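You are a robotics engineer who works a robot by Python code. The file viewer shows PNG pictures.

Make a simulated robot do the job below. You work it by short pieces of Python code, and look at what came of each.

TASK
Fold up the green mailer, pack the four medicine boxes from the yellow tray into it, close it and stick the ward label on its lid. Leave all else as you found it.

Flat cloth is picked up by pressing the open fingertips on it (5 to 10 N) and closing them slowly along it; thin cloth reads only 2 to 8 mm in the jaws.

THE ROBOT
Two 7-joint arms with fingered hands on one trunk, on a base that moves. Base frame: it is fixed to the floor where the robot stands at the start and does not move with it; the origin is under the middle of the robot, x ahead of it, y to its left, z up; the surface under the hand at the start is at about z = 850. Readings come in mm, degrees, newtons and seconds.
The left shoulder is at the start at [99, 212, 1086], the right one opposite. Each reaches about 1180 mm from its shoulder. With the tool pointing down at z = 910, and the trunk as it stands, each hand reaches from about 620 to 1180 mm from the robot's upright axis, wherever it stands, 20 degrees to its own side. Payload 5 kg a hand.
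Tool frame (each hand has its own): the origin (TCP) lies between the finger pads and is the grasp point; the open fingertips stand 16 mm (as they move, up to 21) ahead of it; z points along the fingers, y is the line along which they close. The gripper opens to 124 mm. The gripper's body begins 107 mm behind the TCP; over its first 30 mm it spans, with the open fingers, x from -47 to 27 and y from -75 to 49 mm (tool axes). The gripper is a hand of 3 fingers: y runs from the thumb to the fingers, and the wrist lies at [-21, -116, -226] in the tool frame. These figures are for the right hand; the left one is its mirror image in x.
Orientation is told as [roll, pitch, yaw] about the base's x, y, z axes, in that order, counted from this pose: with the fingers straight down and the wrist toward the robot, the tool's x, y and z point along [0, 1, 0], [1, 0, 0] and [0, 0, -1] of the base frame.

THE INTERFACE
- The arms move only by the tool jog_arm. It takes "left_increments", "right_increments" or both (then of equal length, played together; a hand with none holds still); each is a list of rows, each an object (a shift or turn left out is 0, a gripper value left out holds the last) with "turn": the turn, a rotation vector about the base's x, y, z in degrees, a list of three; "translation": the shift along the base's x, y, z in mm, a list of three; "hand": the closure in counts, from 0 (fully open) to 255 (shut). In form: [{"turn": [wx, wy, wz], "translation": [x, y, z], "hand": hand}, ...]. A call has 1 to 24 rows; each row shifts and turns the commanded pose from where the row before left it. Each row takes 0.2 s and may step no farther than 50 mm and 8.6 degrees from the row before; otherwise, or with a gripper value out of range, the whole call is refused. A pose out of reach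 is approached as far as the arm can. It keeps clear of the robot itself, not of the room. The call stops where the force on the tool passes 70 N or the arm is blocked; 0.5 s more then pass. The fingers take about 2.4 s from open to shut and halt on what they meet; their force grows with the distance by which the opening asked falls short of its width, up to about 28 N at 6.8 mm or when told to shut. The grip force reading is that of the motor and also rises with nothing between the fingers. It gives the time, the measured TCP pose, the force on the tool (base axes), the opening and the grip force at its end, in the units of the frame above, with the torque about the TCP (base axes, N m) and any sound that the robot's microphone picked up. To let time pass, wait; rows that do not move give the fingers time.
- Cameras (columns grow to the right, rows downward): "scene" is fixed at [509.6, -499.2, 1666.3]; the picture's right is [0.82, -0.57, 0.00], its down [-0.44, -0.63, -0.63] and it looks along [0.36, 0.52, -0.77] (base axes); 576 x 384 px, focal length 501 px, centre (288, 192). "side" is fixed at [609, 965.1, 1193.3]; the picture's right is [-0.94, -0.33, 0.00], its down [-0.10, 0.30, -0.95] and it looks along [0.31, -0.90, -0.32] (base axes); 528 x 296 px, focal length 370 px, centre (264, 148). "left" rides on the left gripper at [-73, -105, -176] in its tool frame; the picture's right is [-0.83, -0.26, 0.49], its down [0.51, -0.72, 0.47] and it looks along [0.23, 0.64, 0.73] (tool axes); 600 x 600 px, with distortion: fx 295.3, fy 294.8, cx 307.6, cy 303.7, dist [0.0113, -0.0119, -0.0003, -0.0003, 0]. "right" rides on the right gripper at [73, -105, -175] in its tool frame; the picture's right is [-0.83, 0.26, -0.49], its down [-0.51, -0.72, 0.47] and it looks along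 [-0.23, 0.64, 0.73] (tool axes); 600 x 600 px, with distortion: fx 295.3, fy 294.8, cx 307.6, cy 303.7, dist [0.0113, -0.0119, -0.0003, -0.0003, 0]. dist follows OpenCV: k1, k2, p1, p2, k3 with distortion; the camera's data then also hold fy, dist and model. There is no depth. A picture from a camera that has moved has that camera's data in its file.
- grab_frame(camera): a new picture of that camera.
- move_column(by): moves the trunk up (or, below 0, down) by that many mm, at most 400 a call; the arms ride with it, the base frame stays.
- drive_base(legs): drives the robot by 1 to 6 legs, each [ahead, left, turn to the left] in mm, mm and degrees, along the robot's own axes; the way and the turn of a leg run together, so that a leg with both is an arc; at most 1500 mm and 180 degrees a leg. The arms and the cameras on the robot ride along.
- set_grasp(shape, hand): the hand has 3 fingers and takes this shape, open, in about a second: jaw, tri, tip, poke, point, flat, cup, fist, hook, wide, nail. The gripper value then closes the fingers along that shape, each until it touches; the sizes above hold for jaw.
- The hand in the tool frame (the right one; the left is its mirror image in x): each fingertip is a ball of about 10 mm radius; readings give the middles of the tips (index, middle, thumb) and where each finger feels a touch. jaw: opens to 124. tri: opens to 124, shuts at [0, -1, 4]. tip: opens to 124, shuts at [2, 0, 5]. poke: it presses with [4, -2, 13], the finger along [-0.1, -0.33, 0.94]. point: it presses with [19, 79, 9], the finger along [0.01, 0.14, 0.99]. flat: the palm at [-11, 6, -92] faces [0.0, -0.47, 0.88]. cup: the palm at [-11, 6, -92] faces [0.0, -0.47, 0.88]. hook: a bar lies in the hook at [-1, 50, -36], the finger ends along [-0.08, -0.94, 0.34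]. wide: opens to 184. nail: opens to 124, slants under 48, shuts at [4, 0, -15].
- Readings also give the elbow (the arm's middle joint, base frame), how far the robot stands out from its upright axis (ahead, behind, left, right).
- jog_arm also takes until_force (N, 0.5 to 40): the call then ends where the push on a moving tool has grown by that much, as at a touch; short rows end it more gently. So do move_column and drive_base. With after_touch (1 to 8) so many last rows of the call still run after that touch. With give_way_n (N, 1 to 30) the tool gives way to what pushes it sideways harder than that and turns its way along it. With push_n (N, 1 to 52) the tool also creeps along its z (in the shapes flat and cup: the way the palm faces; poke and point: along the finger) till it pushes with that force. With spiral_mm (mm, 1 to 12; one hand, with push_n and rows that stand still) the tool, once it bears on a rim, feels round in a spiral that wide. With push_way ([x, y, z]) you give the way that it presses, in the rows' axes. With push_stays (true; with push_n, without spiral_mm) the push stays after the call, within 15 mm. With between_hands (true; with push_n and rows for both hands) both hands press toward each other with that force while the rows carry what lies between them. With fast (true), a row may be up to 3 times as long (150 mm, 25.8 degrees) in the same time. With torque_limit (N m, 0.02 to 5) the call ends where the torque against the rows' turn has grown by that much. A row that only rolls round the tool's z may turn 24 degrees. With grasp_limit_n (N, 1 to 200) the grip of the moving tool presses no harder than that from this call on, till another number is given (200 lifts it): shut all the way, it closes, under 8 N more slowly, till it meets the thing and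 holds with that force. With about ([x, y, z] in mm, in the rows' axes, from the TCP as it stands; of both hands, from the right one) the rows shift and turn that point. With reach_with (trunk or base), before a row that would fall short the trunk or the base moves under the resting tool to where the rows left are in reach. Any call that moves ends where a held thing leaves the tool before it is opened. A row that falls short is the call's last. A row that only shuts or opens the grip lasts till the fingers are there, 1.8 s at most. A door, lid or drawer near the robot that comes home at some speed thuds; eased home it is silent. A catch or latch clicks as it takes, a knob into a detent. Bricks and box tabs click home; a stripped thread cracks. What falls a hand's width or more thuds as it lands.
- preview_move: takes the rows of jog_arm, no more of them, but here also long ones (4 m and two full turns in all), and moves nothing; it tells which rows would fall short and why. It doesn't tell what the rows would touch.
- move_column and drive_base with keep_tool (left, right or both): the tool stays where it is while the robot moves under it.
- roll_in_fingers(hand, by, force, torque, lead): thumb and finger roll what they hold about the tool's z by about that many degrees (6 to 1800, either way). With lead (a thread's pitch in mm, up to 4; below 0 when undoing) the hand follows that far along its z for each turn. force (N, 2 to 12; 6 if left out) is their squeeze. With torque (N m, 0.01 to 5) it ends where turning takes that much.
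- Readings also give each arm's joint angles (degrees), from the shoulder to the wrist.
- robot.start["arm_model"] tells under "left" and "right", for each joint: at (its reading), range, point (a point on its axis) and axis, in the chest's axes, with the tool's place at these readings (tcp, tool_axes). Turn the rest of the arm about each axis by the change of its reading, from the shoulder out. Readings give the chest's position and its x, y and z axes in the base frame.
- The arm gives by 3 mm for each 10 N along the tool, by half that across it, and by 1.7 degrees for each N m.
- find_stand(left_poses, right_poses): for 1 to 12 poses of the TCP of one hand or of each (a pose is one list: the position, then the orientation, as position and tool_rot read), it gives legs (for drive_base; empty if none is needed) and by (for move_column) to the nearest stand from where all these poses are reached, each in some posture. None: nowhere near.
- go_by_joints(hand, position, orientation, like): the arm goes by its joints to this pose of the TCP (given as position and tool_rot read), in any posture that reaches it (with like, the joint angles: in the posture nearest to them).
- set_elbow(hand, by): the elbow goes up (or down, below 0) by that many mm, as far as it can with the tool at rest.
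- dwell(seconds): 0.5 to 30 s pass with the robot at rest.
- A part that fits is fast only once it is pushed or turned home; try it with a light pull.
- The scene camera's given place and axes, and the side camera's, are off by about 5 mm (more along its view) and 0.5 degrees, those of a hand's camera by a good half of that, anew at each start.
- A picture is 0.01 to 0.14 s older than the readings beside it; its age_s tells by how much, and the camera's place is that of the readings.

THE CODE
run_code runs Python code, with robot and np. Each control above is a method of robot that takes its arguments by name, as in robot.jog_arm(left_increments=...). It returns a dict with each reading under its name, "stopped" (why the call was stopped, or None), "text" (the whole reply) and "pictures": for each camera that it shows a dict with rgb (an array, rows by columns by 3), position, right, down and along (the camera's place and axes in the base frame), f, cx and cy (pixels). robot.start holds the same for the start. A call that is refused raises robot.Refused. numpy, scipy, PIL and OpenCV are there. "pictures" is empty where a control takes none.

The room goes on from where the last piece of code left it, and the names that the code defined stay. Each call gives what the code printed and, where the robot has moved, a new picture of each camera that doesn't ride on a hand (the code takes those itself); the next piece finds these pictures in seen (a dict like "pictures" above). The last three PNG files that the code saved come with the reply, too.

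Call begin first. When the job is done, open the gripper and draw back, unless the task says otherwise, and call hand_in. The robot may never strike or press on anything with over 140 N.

Request:
begin()

```text
The code runs in /workdir/runs/start0.
clock: 0.0
left_position: [662.3, 338.2, 1044.3]
left_tool_rot: [0.0, 0.0, 0.0]
left_ft_force: [-0.3, -0.3, 0.8]
left_wrist_torque: [0.01, 0.02, -0.01]
left_width: 123.5
left_grasp_force: 0.0
left_shape: jaw
left_fingertips: [[-9.5, 70.8, 4.5], [16.0, 70.5, 5.2], [0.2, -72.1, 2.3]]
left_joint angles: [89.2, 51.2, -13.4, 122.5, 60.1, -113.8, 36.3]
left_elbow: [367.2, 578.8, 929.6]
right_position: [648.6, -262.3, 1035.5]
right_tool_rot: [0.0, 0.1, 0.0]
right_ft_force: [0.3, -0.4, 0.3]
right_wrist_torque: [0.0, 0.01, 0.02]
right_width: 123.7
right_grasp_force: 0.1
right_shape: jaw
right_fingertips: [[8.1, 70.5, 4.2], [-16.0, 72.1, 4.9], [0.5, -72.6, 2.3]]
right_joint angles: [102.0, 56.6, -34.5, 127.4, -114.2, 106.2, -128.2]
right_elbow: [366.3, -598.6, 997.4]
trunk travel left (down, up): [-275.0, 288.0]
robot x, y, heading: [-1.7, 2.9, -0.1]
stands out: [758.0, 297.0, 677.0, 695.0]
chest position: [83.0, -0.4, 1098.1]
chest axes: [[0.8074, 0.0, -0.59], [0.0, 1.0, 0.0], [0.59, 0.0, 0.8074]]
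at 0 s; pictures: scene, side
```

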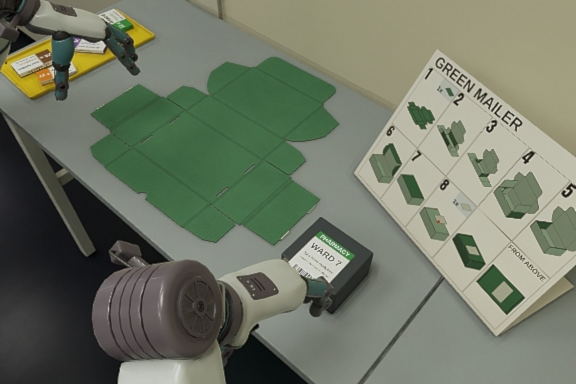

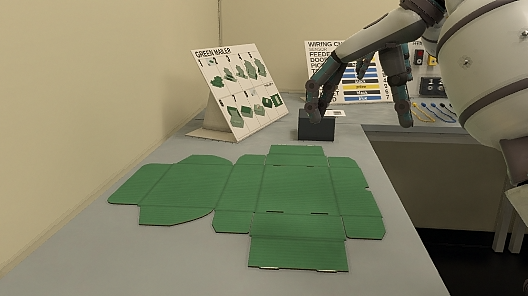

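```python
from PIL import Image
import json
def save(p,name,scale=1,crop=None):
    im=Image.fromarray(np.array(p['rgb'] if isinstance(p,dict) else p,dtype=np.uint8))
    if crop: im=im.crop(crop)
    if scale!=1: im=im.resize((int(im.width*scale),int(im.height*scale)),Image.LANCZOS)
    im.save(name)
print(robot.start.keys())
print(robot.start['arm_model'])
L=robot.grab_frame(camera='left'); R=robot.grab_frame(camera='right')
print(L['text'])
save(L['pictures']['left'],'l.png',1.5); save(R['pictures']['right'],'r.png',1.5)
save(robot.start['pictures']['scene'],'s.png',2.5)
print({k:v for k,v in L['pictures']['left'].items() if k!='rgb'})
```

```text
dict_keys(['stopped', 'text', 'clock', 'left_position', 'left_tool_rot', 'left_ft_force', 'left_wrist_torque', 'left_width', 'left_grasp_force', 'left_shape', 'left_fingertips', 'left_joint angles', 'left_elbow', 'right_position', 'right_tool_rot', 'right_ft_force', 'right_wrist_torque', 'right_width', 'right_grasp_force', 'right_shape', 'right_fingertips', 'right_joint angles', 'right_elbow', 'trunk travel left (down, up)', 'robot x, y, heading', 'stands out', 'chest position', 'chest axes', 'pictures', 'arm_model'])
{'left': {'at': [89.25, 51.21, -13.44, 122.49, 60.08, -113.84, 36.33], 'range': [[-66.0, 170.0], [-23.0, 147.0], [-147.0, 147.0], [2.0, 144.0], [-164.0, 164.0], [-115.0, 115.0], [-172.0, 172.0]], 'point': [[20.0, 127.9, 0.0], [20.0, 211.7, 0.0], [109.9, 323.6, -1.2], [326.6, 579.4, 30.9], [324.9, 523.7, 165.6], [273.0, 361.1, 412.7], [325.6, 361.1, 396.7]], 'axis': [[0.0, -1.0, 0.0], [0.0131, 0.0, 0.9999], [-0.6264, -0.7794, 0.0082], [0.755, -0.6093, -0.2424], [0.1729, 0.5415, -0.8227], [-0.1717, -0.806, -0.5665], [-0.957, -0.0001, 0.2902]], 'slides': [False, False, False, False, False, False, False], 'tcp': [499.5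, 339.7, 298.8], 'tool_axes': [[-0.0003, 1.0, -0.0006], [0.8077, 0.0006, 0.5896], [0.5896, -0.0003, -0.8077]]}, 'right': {'at': [102.04, 56.64, -34.54, 127.43, -114.16, 106.21, -128.16], 'range': [[-66.0, 170.0], [-23.0, 147.0], [-147.0, 147.0], [2.0, 144.0], [-164.0, 164.0], [-115.0, 115.0], [-172.0, 172.0]], 'point': [[20.0, -128.0, 0.0], [20.0, -211.7, 0.0], [97.2, -331.6, 16.5], [287.8, -600.1, 87.4], [296.0, -510.4, 202.0], [267.2, -283.6, 396.7], [319.9, -283.6, 380.8]], 'axis': [[0.0, -1.0, 0.0], [0.2086, 0.0, -0.978], [0.5379, -0.8352, 0.1147], [-0.7911, -0.453, 0.4109], [-0.0956, 0.7552, 0.6485], [-0.2275, 0.6177, -0.7528], [0.9572, -0.0001, -0.2893]], 'slides': [False, False, False, False, False, False, False], 'tcp': [493.8, -262.3, 283.1], 'tool_axes': [[0.0, 1.0, -0.0003], [0.8071, 0.0002, 0.5904], [0.5904, -0.0002, -0.8071]]}}
taken
{'position': array([ 555.9,  267.1, 1220.6]), 'right': array([-0.2602, -0.8303, -0.4927]), 'down': array([-0.7236,  0.5056, -0.4698]), 'along': array([ 0.6393,  0.2343, -0.7324]), 'f': 295.3, 'cx': 307.6, 'cy': 303.7, 'fy': 294.8, 'dist': array([ 0.0113, -0.0119, -0.0003, -0.0003,  0.    ]), 'model': 'radial', 'age_s': 0.089}
at 0 s; pictures: l.png, r.png, s.png
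```

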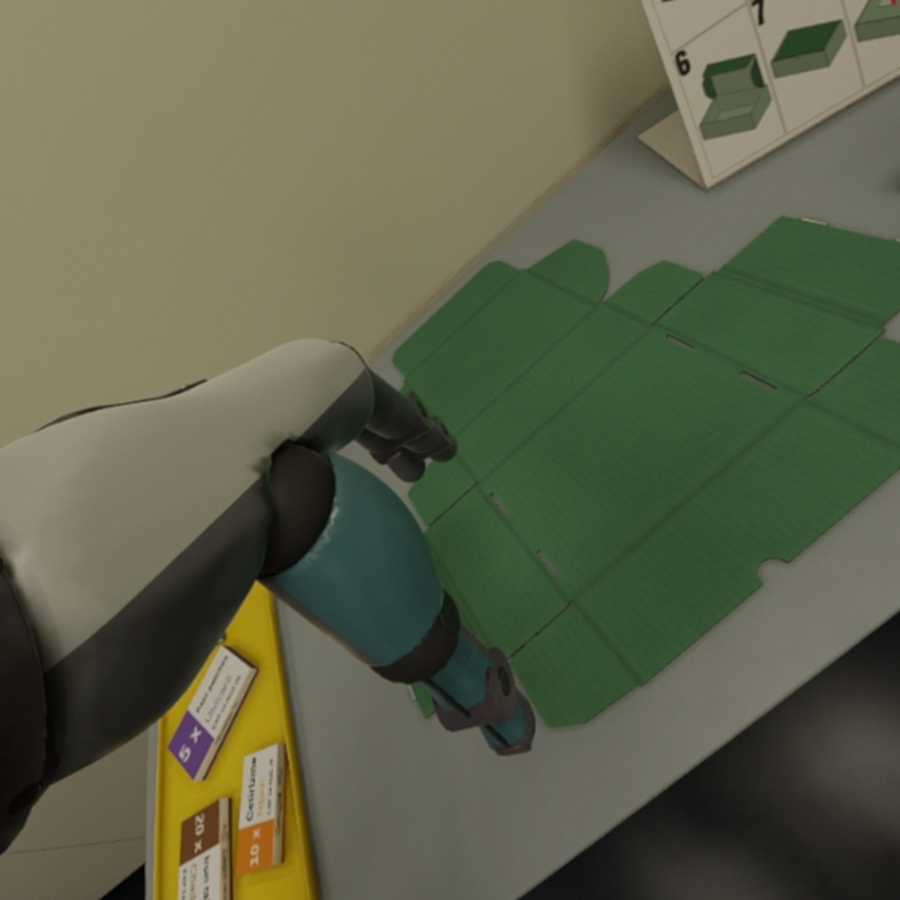

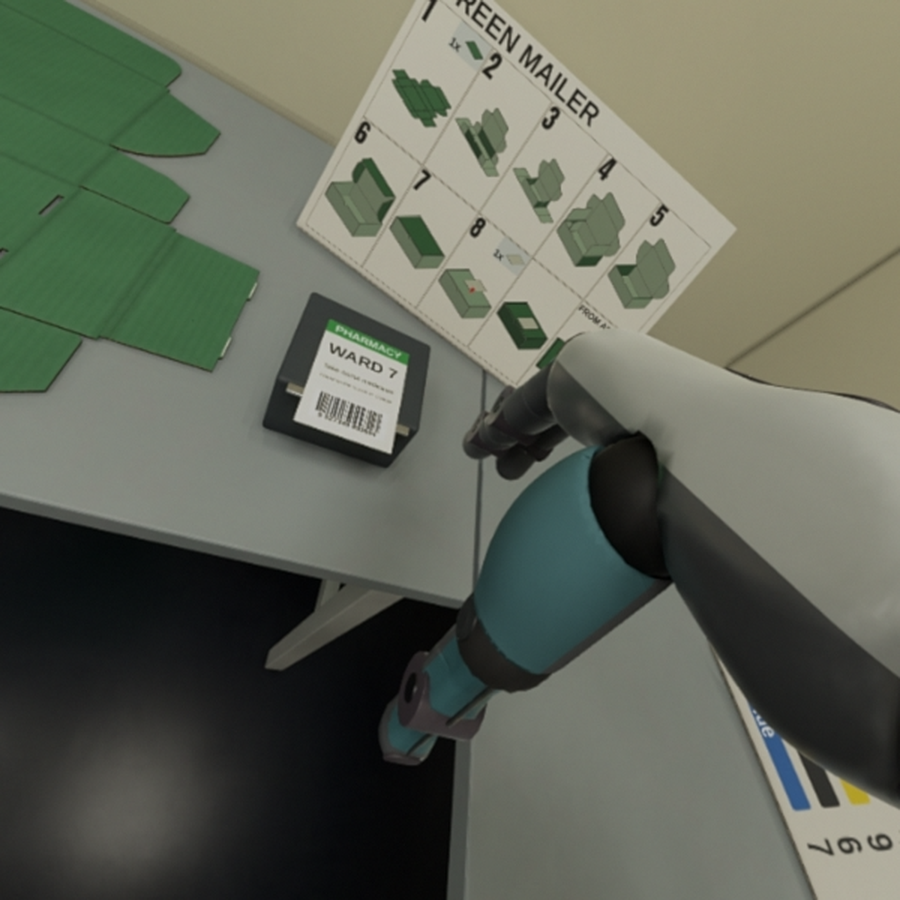

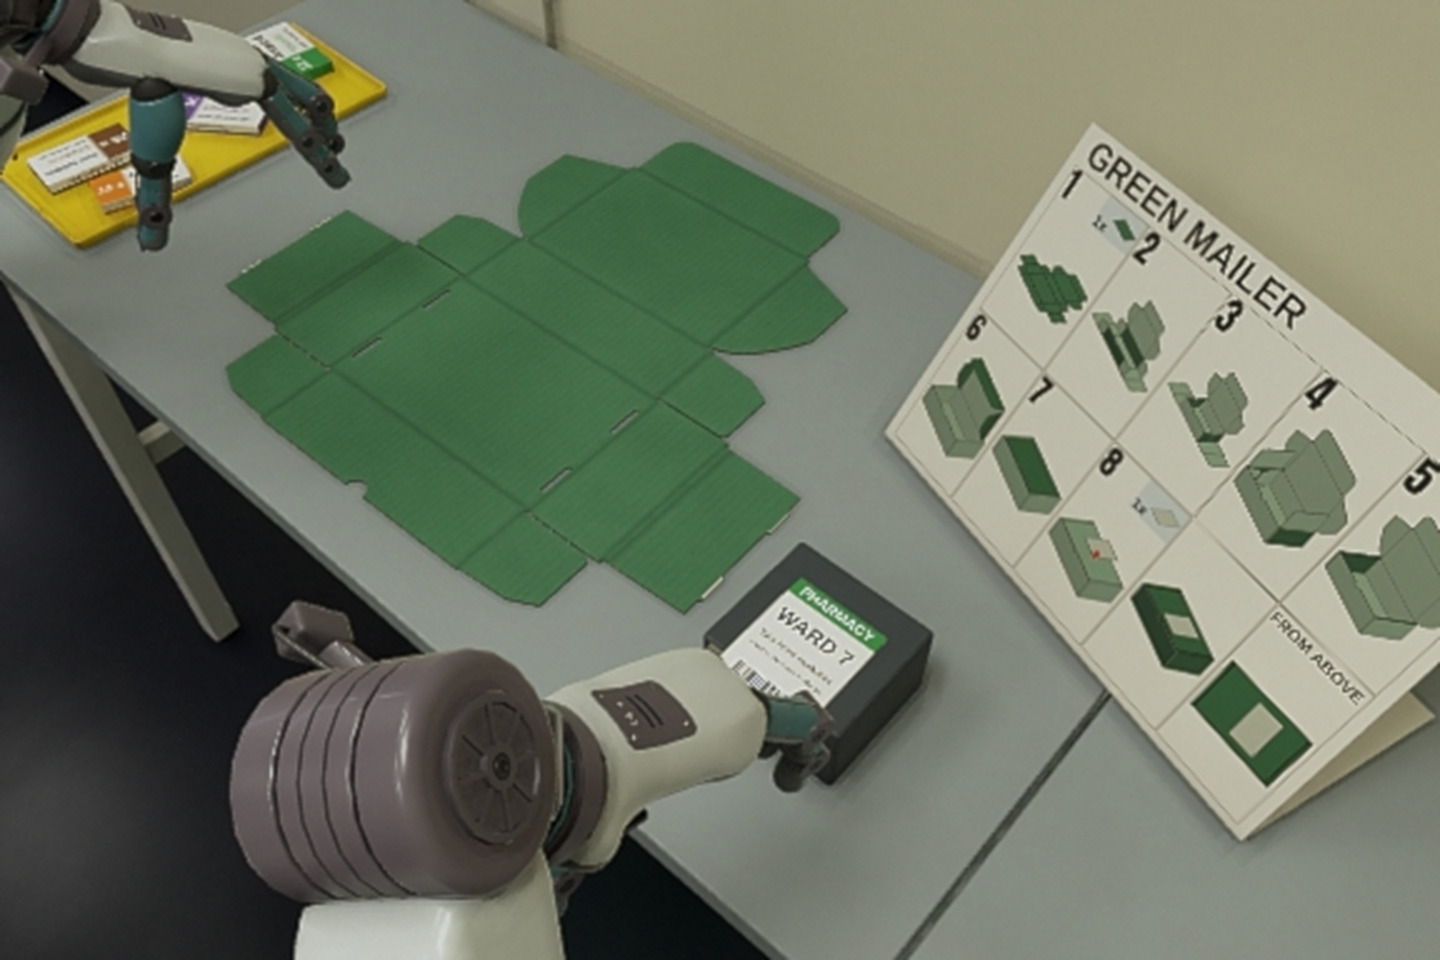

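```python
import cv2
from scipy.spatial.transform import Rotation as Rot
from PIL import ImageDraw
def proj(p,X):
    X=np.atleast_2d(np.array(X,float)); d=X-np.array(p['position'])
    z=d@np.array(p['along']); x=d@np.array(p['right'])/z; y=d@np.array(p['down'])/z
    if 'dist' in p:
        k1,k2,p1,p2,k3=p['dist']; r2=x*x+y*y; r2c=np.minimum(r2,3); f=1+k1*r2c+k2*r2c*r2c
        x,y=x*f+2*p1*x*y+p2*(r2+2*x*x), y*f+p1*(r2+2*y*y)+2*p2*x*y
    u=np.stack([p['cx']+p['f']*x,p['cy']+p.get('fy',p['f'])*y],-1)
    u[z<=1]=-1e4
    return u
def ray(p,u,v):
    x=(u-p['cx'])/p['f']; y=(v-p['cy'])/p.get('fy',p['f'])
    if 'dist' in p:
        xy=cv2.undistortPoints(np.array([[[x,y]]],float),np.eye(3),np.array(p['dist']))[0,0]; x,y=xy
    d=np.array(p['along'])+x*np.array(p['right'])+y*np.array(p['down']); return d/np.linalg.norm(d)
def onz(p,u,v,z):
    d=ray(p,u,v); o=np.array(p['position']); return o+d*(z-o[2])/d[2]
def tri(obs):
    A=np.zeros((3,3));b=np.zeros(3)
    for p,u,v in obs:
        d=ray(p,u,v);M=np.eye(3)-np.outer(d,d);A+=M;b+=M@np.array(p['position'])
    X=np.linalg.solve(A,b)
    return X,[np.round(proj(p,X)[0]-[u,v],1) for p,u,v in obs]
def top(p,name,z=850,xr=(550,1200),yr=(-350,600),s=1.5,grid=50):
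    # picture: up=+x, left=+y
    W=int((yr[1]-yr[0])*s);H=int((xr[1]-xr[0])*s)
    yy=yr[1]-(np.arange(W))/s; xx=xr[1]-(np.arange(H))/s
    Y,X=np.meshgrid(yy,xx); P=np.stack([X.ravel(),Y.ravel(),np.full(X.size,z)],-1)
    u=proj(p,P).astype(np.float32)
    out=cv2.remap(np.array(p['rgb'],np.uint8),u[:,0].reshape(H,W),u[:,1].reshape(H,W),cv2.INTER_CUBIC)
    im=Image.fromarray(out); dr=ImageDraw.Draw(im,'RGBA')
    if grid:
        for x in range(int(np.ceil(xr[0]/grid)*grid),xr[1]+1,grid):
            v=(xr[1]-x)*s; dr.line([(0,v),(W,v)],fill=(255,255,255,50)); dr.text((2,v),str(x),fill=(255,0,0))
        for y in range(int(np.ceil(yr[0]/grid)*grid),yr[1]+1,grid):
            uu=(yr[1]-y)*s; dr.line([(uu,0),(uu,H)],fill=(255,255,255,50)); dr.text((uu+2,2),str(y),fill=(255,0,0))
    if name: im.save(name)
    return out
S0=robot.start['pictures']['scene']; D0=robot.start['pictures']['side']; L0=L['pictures']['left']; R0=R['pictures']['right']
top(S0,'a.png'); top(L0,'b.png'); top(D0,'c.png')
```

```text
at 0 s; pictures: a.png, b.png, c.png
```

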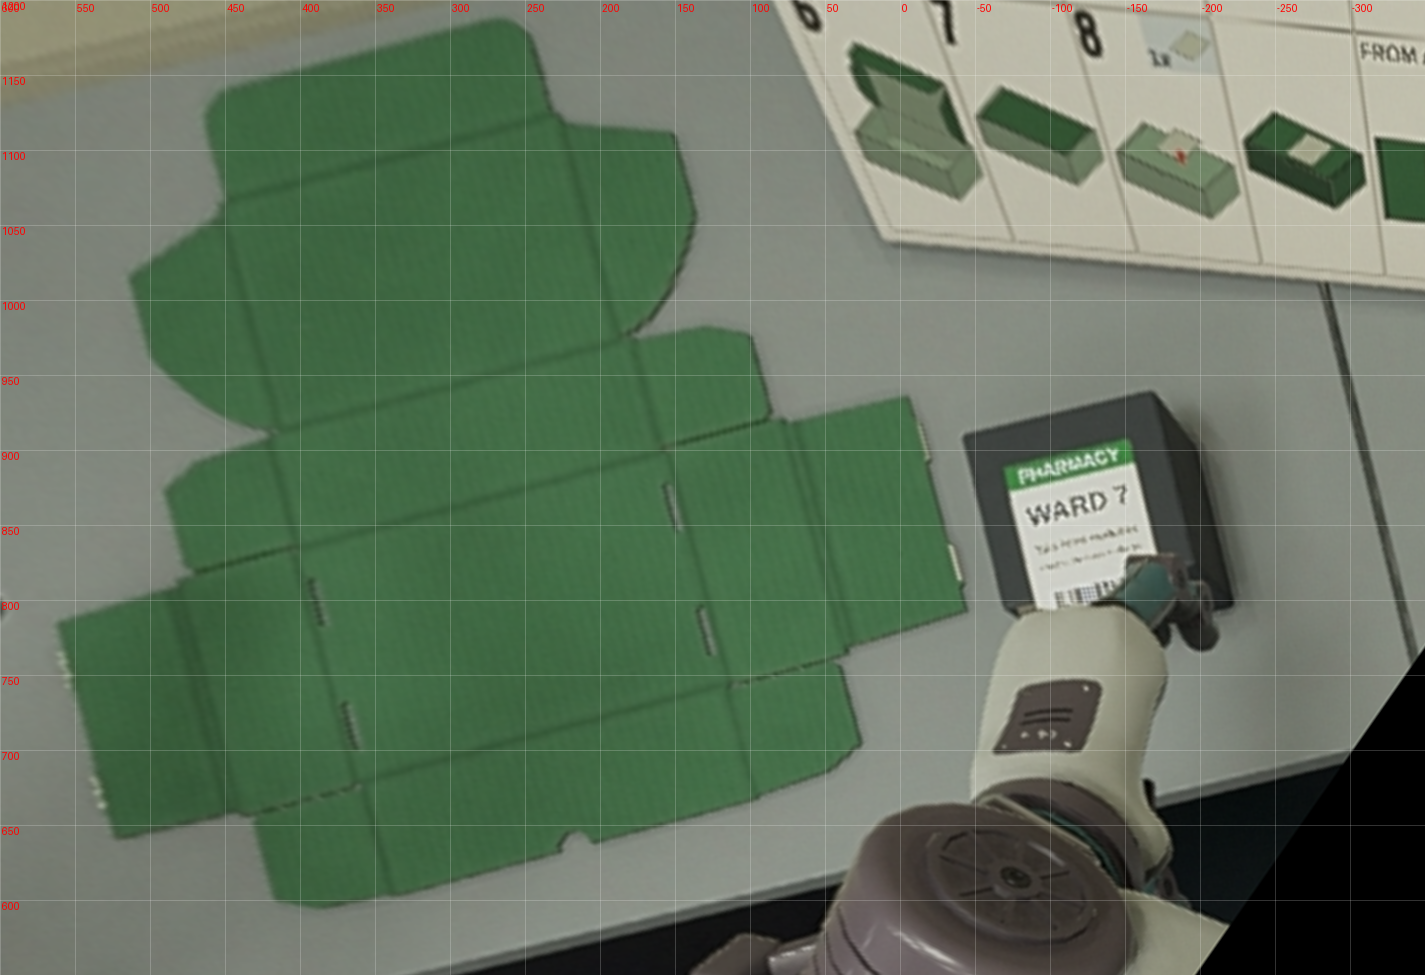

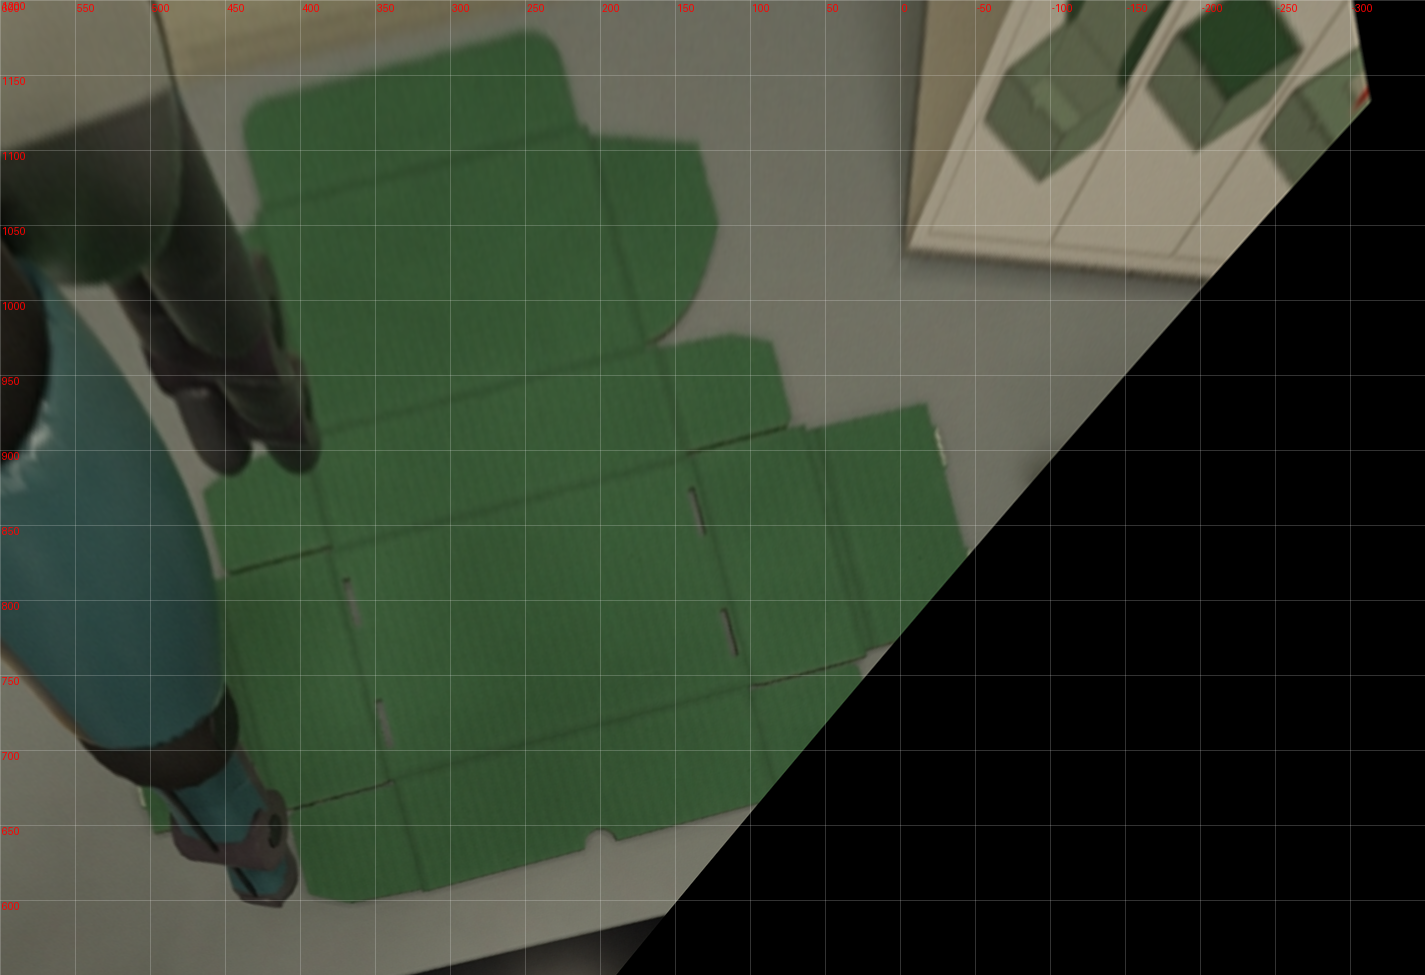

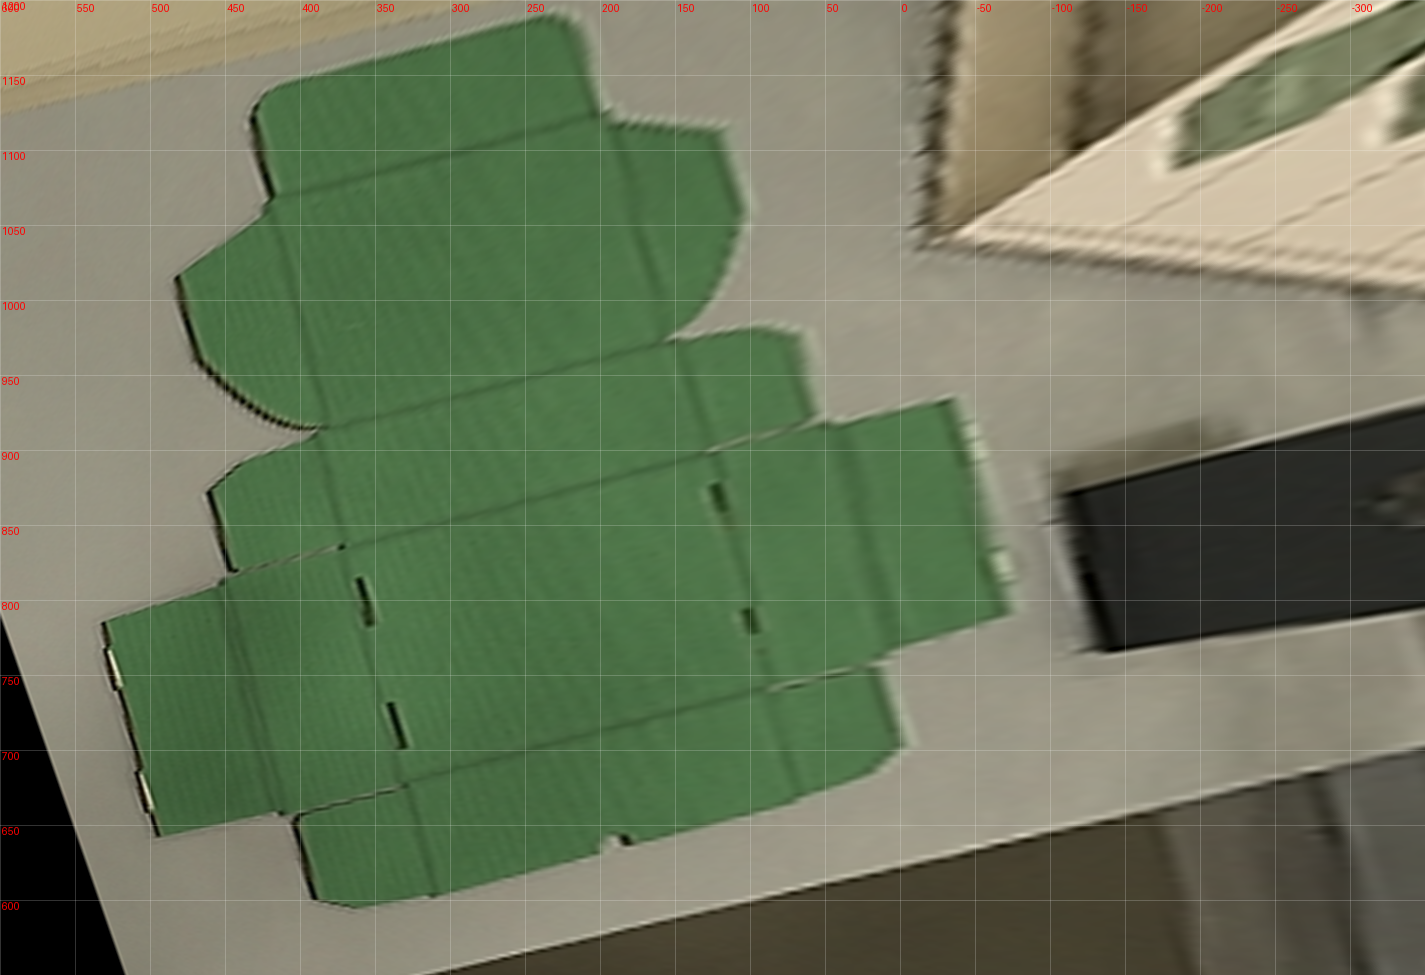

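```python
R0m=np.array([[0,1,0],[1,0,0],[0,0,-1]],float).T
def rpy2R(r): return Rot.from_euler('xyz',r,degrees=True).as_matrix()@R0m
def R2rpy(R): return Rot.from_matrix(R@R0m.T).as_euler('xyz',degrees=True)
ST={'last':robot.start}
def upd(r):
    if 'left_position' in r: ST['last']=r
    return r
def pose(h):
    r=ST['last']; return np.array(r[h+'_position'],float), rpy2R(r[h+'_tool_rot'])
def brief(r=None,hs=('left','right')):
    r=r or ST['last']
    for h in hs:
        print(h[0].upper(),'p',np.round(r[h+'_position'],1),'rot',np.round(r[h+'_tool_rot'],1),'F',np.round(r[h+'_ft_force'],1),'w',r[h+'_width'],'g',r[h+'_grasp_force'],r[h+'_shape'])
    ex=[l for l in r['text'].split('\n') if not (l.startswith('left_') or l.startswith('right_') or l.startswith('chest') or l.startswith('stands') or l.startswith('trunk tr') or l.startswith('robot x') or l.startswith('clock'))]
    print('  t',r['clock'],'stopped:',r['stopped'],ex)
def seg(p0,Ra,p1,Rb,step=40,ang=7.5,n=None):
    d=np.array(p1,float)-p0; w=Rot.from_matrix(Rb@Ra.T).as_rotvec(degrees=True)
    if n is None: n=max(1,int(np.ceil(max(np.linalg.norm(d)/step,np.linalg.norm(w)/ang))))
    return [{'translation':list(map(float,d/n)),'turn':list(map(float,w/n))} for _ in range(n)]
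def mv(h,p=None,R=None,step=40,ang=7.5,hand=None,d=None,show=True,**kw):
    p0,Ra=pose(h)
    if d is not None: p=p0+np.array(d,float)
    if p is None: p=p0
    if R is None: R=Ra
    R=np.array(R,float)
    if R.shape==(3,): R=rpy2R(R)
    rows=seg(p0,Ra,p,R,step,ang)
    if hand is not None:
        for r_ in rows: r_['hand']=hand
    for i in range(0,len(rows),24):
        r=upd(robot.jog_arm(**{h+'_increments':rows[i:i+24]},**kw))
        if r['stopped']: break
    if show: brief(r,(h,))
    return r
def grab(c): return robot.grab_frame(camera=c)['pictures'][c]
print(robot.preview_move(right_increments=seg(*pose('right'),[860,-230,1090],rpy2R([0,-20,0])))['text'])
r=mv('right',[860,-230,1090],[0,-20,0])
print(r['text'])
R1=grab('right'); save(R1,'r.png',2)
```

```text
every row is in reach
right fingertips at the last pose, as now bent (base frame): [[928.0, -221.0, 1111.0], [929.0, -246.0, 1110.0], [793.0, -230.0, 1063.0]]
R p [ 859.9 -231.1 1090.4] rot [  0.1 -19.6   0. ] F [-1.1  0.4 -0.2] w 123.9 g 0.1 jaw
  t 1.7 stopped: None ["right joints allow a turn about the tool's z of: [310.0, -30.0]"]
clock: 1.7
left_position: [662.6, 338.4, 1044.1]
left_tool_rot: [0.0, 0.0, 0.0]
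left_ft_force: [-0.1, 0.6, -0.3]
left_wrist_torque: [-0.03, -0.01, 0.05]
left_width: 123.5
left_grasp_force: 0.0
left_shape: jaw
left_fingertips: [[-9.5, 70.8, 4.5], [16.0, 70.5, 5.2], [0.2, -72.1, 2.3]]
left_joint angles: [89.0, 51.2, -13.5, 122.5, 60.0, -113.7, 36.3]
left_elbow: [365.0, 581.6, 931.5]
right_position: [859.9, -231.1, 1090.4]
right_tool_rot: [0.1, -19.6, 0.0]
right_ft_force: [-1.1, 0.4, -0.2]
right_wrist_torque: [-0.01, -0.01, -0.01]
right_width: 123.9
right_grasp_force: 0.1
right_shape: jaw
right_fingertips: [[8.1, 70.5, 4.2], [-16.0, 72.1, 4.9], [0.5, -72.6, 2.3]]
right_joint angles: [109.6, 45.7, -45.0, 107.5, -136.3, 86.2, -136.5]
right_elbow: [442.3, -534.5, 1013.0]
right joints allow a turn about the tool's z of: [310.0, -30.0]
trunk travel left (down, up): [-275.0, 288.0]
robot x, y, heading: [-1.7, 2.9, -0.1]
stands out: [944.0, 297.0, 677.0, 633.0]
chest position: [82.8, -0.1, 1098.9]
chest axes: [[0.8079, -0.0001, -0.5893], [0.0001, 1.0, -0.0001], [0.5893, 0.0, 0.8079]]
at 2 s; pictures: scene, side, r.png
```

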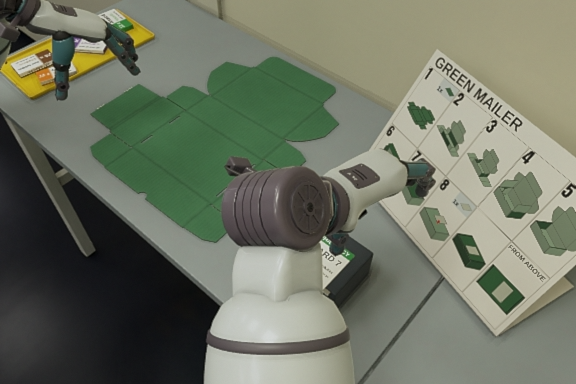

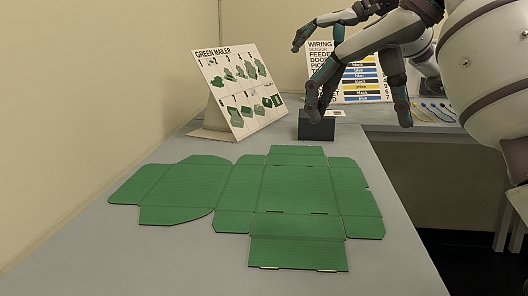

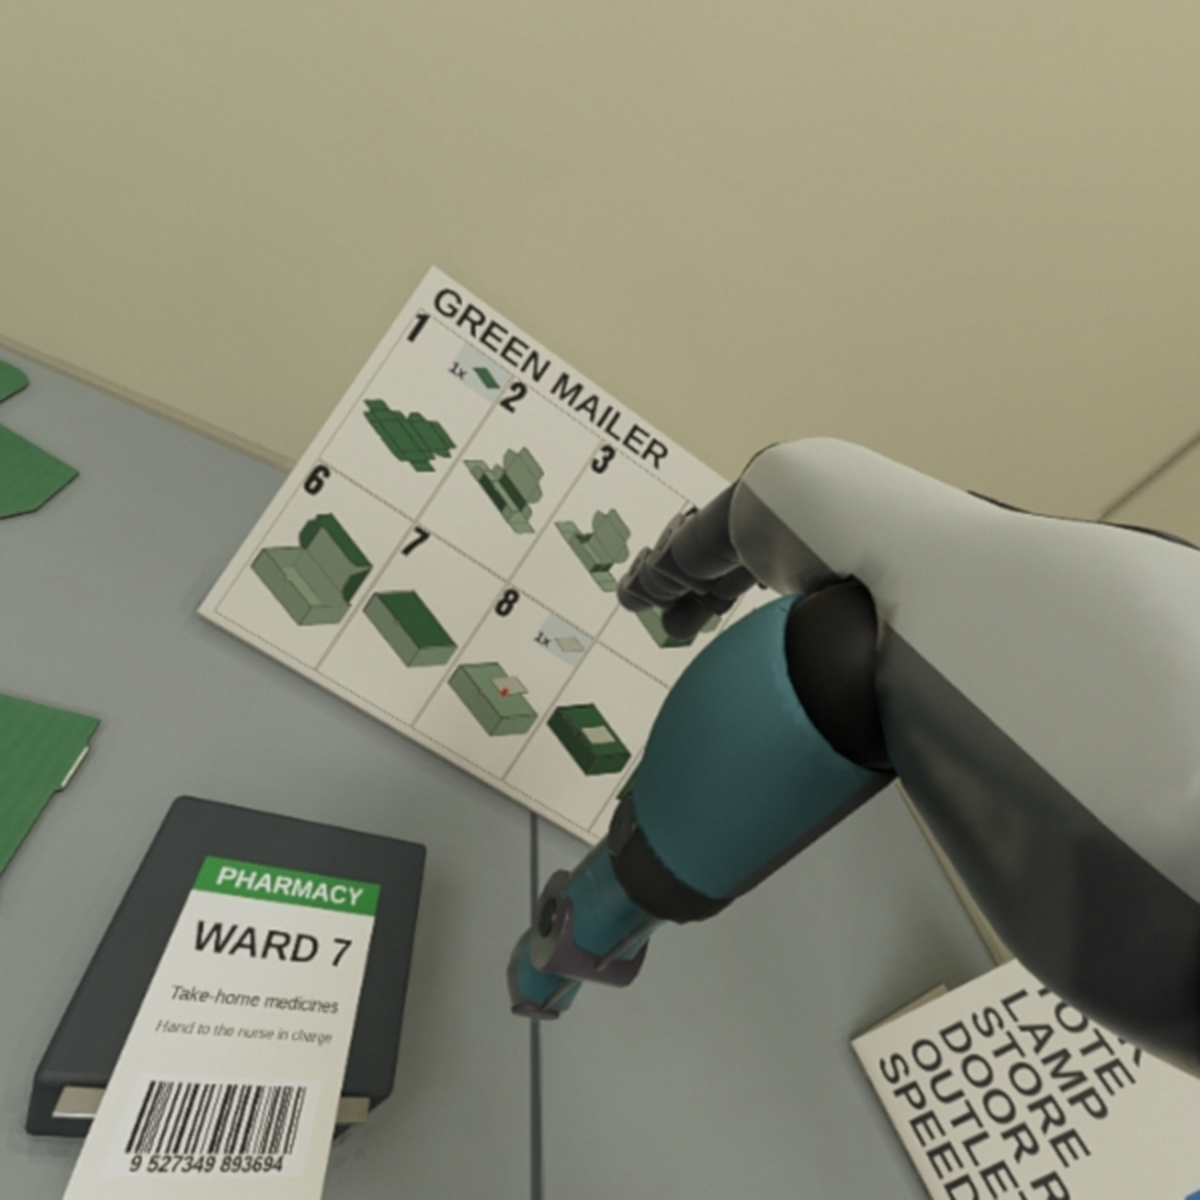

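```python
TL,e1=tri([(S0,1092/2.5,123/2.5),(R1,434/2,265/2),(D0,191,50)])
BL,e2=tri([(S0,885/2.5,435/2.5),(R1,197/2,611/2),(R0,297/1.5,225/1.5),(L0,707/1.5,188/1.5)])
print(TL,e1,BL,e2)
BR=onz(S0,1242/2.5,838/2.5,BL[2]); print(BR)
r=mv('right',[960,-290,1080],[0,-20,0])
R2=grab('right'); save(R2,'r.png',2)
def rect(p,O,U,V,name,s=3):
    W=int(np.linalg.norm(U)*s);H=int(np.linalg.norm(V)*s)
    a,b=np.meshgrid(np.arange(W)/W,np.arange(H)/H)
    P=O+a.reshape(-1,1)*U+b.reshape(-1,1)*V
    u=proj(p,P).astype(np.float32)
    out=cv2.remap(np.array(p['rgb'],np.uint8),u[:,0].reshape(H,W),u[:,1].reshape(H,W),cv2.INTER_CUBIC)
    Image.fromarray(out).save(name)
rect(R2,TL,BR-BL,BL-TL,'a.png',4)
```

```text
[1178.16608371  -20.01459361 1119.76486382] [array([0.7, 3.5]), array([-1.1, -4.3]), array([-0.4, -0.3])] [1033.24726757   -4.21350788  855.03007564] [array([1.6, 2.9]), array([-3.7, -1.9]), array([-1.1, -0.5]), array([-0.4, -2. ])]
[1000.59248837 -415.41716749  855.03007564]
R p [ 958.9 -289.  1079.1] rot [  0.1 -20.4  -0.1] F [-0.6  0.9  0.5] w 123.9 g 0.0 jaw
  t 3.0 stopped: None ["right joints allow a turn about the tool's z of: [70.0, -20.0]"]
at 3 s; pictures: scene, side, r.png, a.png
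```

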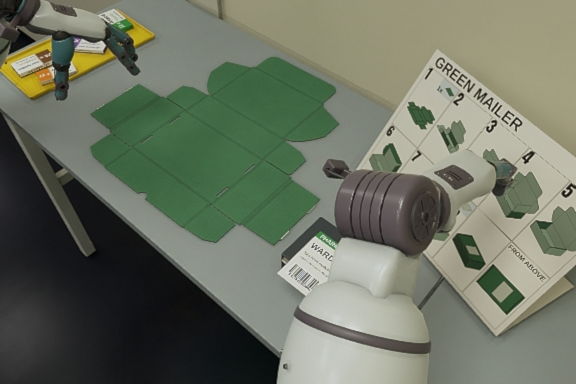

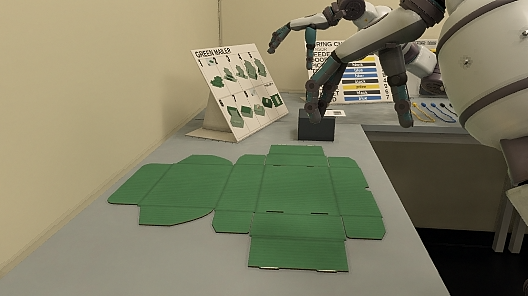

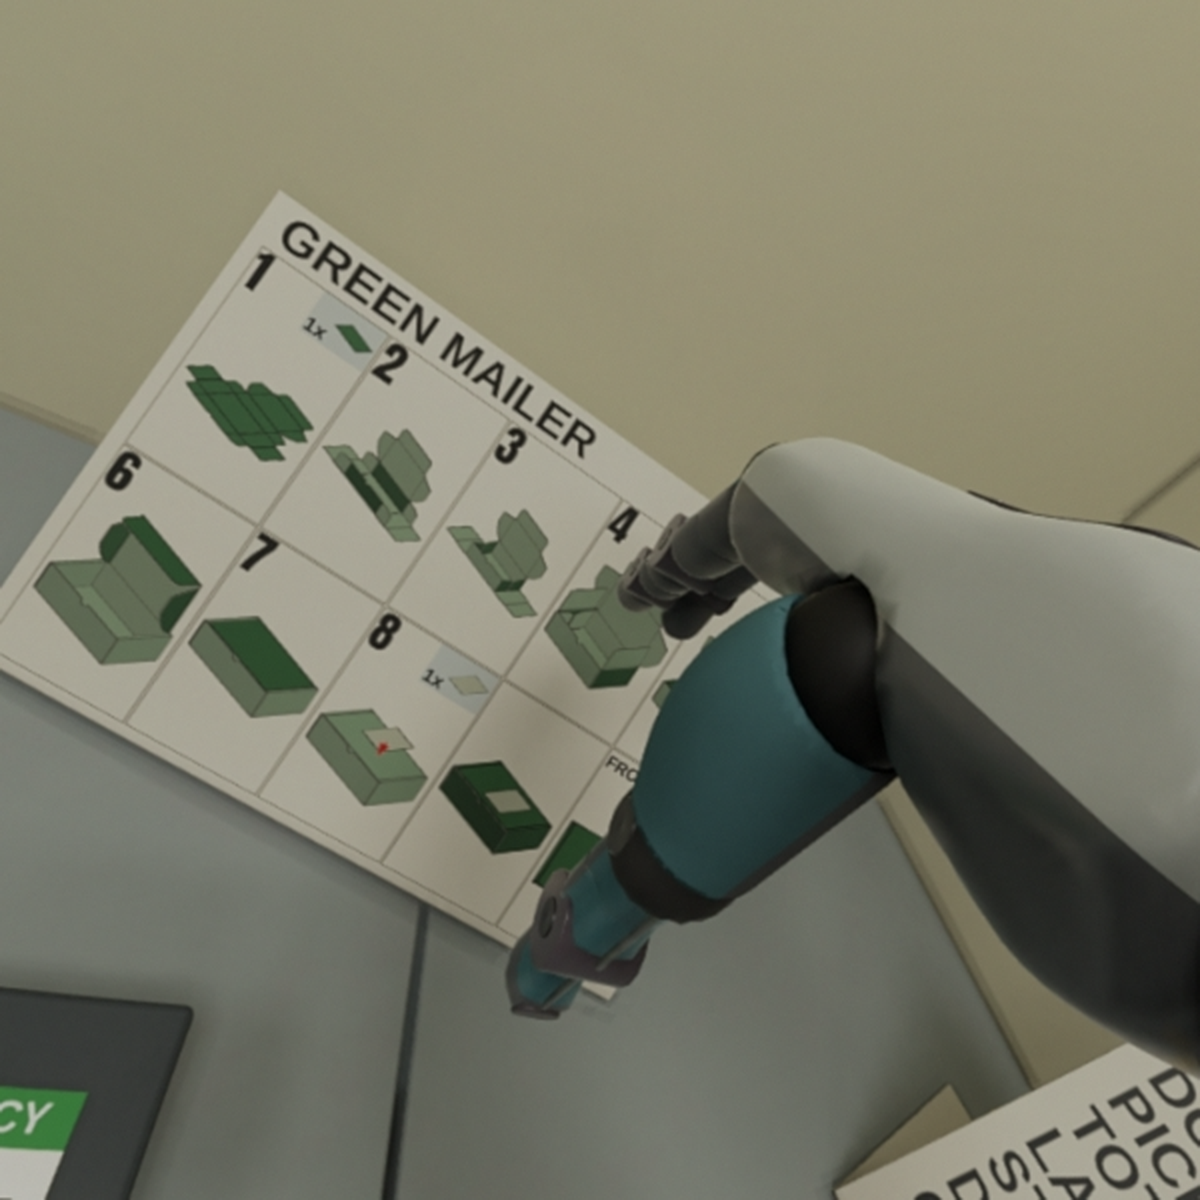

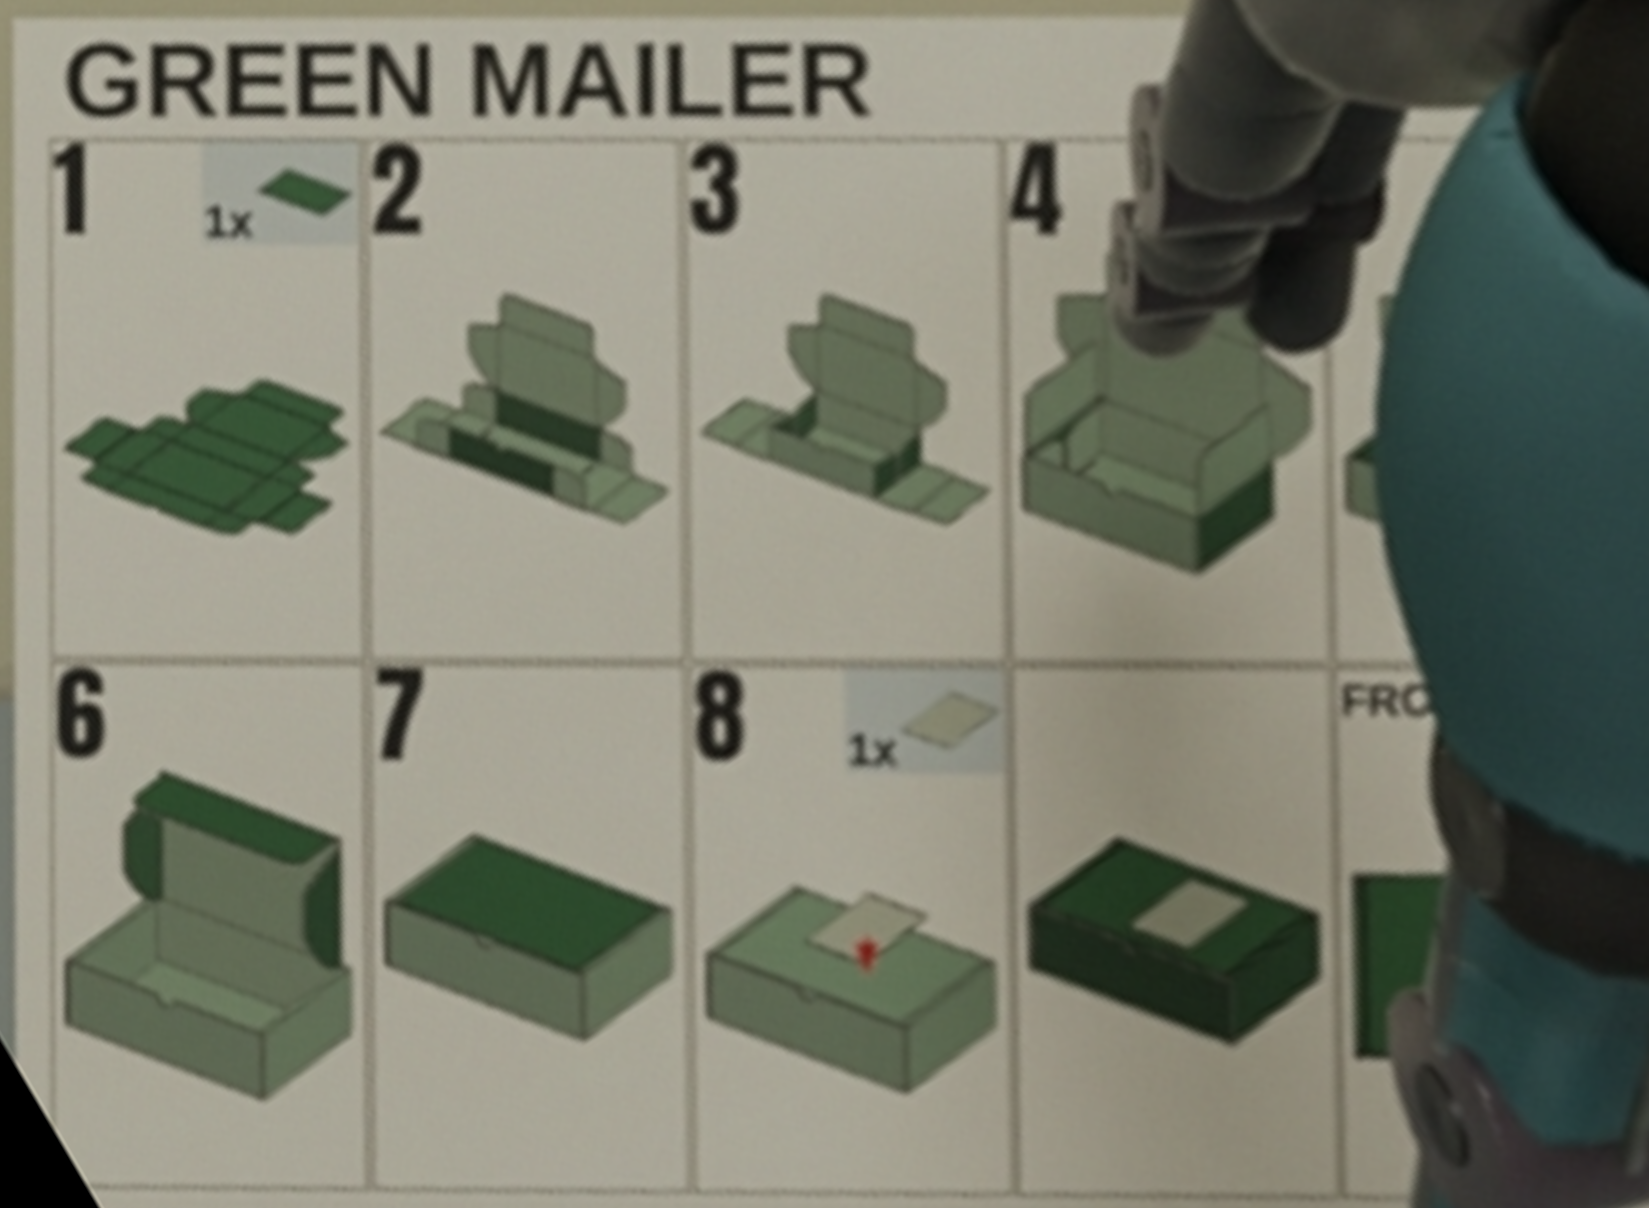

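```python
r=mv('right',[930,-440,1090],[0,-20,0])
R3=grab('right'); save(R3,'r.png',1.5)
rect(R3,TL+np.array([0,10,10]),(BR-BL)*1.08,(BL-TL)*1.08,'a.png',3.5)
r=mv('right',[700,-262,1080],[0,0,0])
```

```text
R p [ 932.6 -438.4 1089.1] rot [ -0.1 -20.5   0. ] F [ 0.8 -0.5 -0.4] w 123.9 g 0.1 jaw
  t 4.3 stopped: None ["right joints allow a turn about the tool's z of: [170.0, -10.0]"]
R p [ 698.6 -263.2 1083.8] rot [-0.2  0.1  0. ] F [0.7 1.1 0.5] w 123.9 g 0.0 jaw
  t 7.0 stopped: None ["right joints allow a turn about the tool's z of: [100.0, -40.0]"]
at 7 s; pictures: scene, side, r.png, a.png
```

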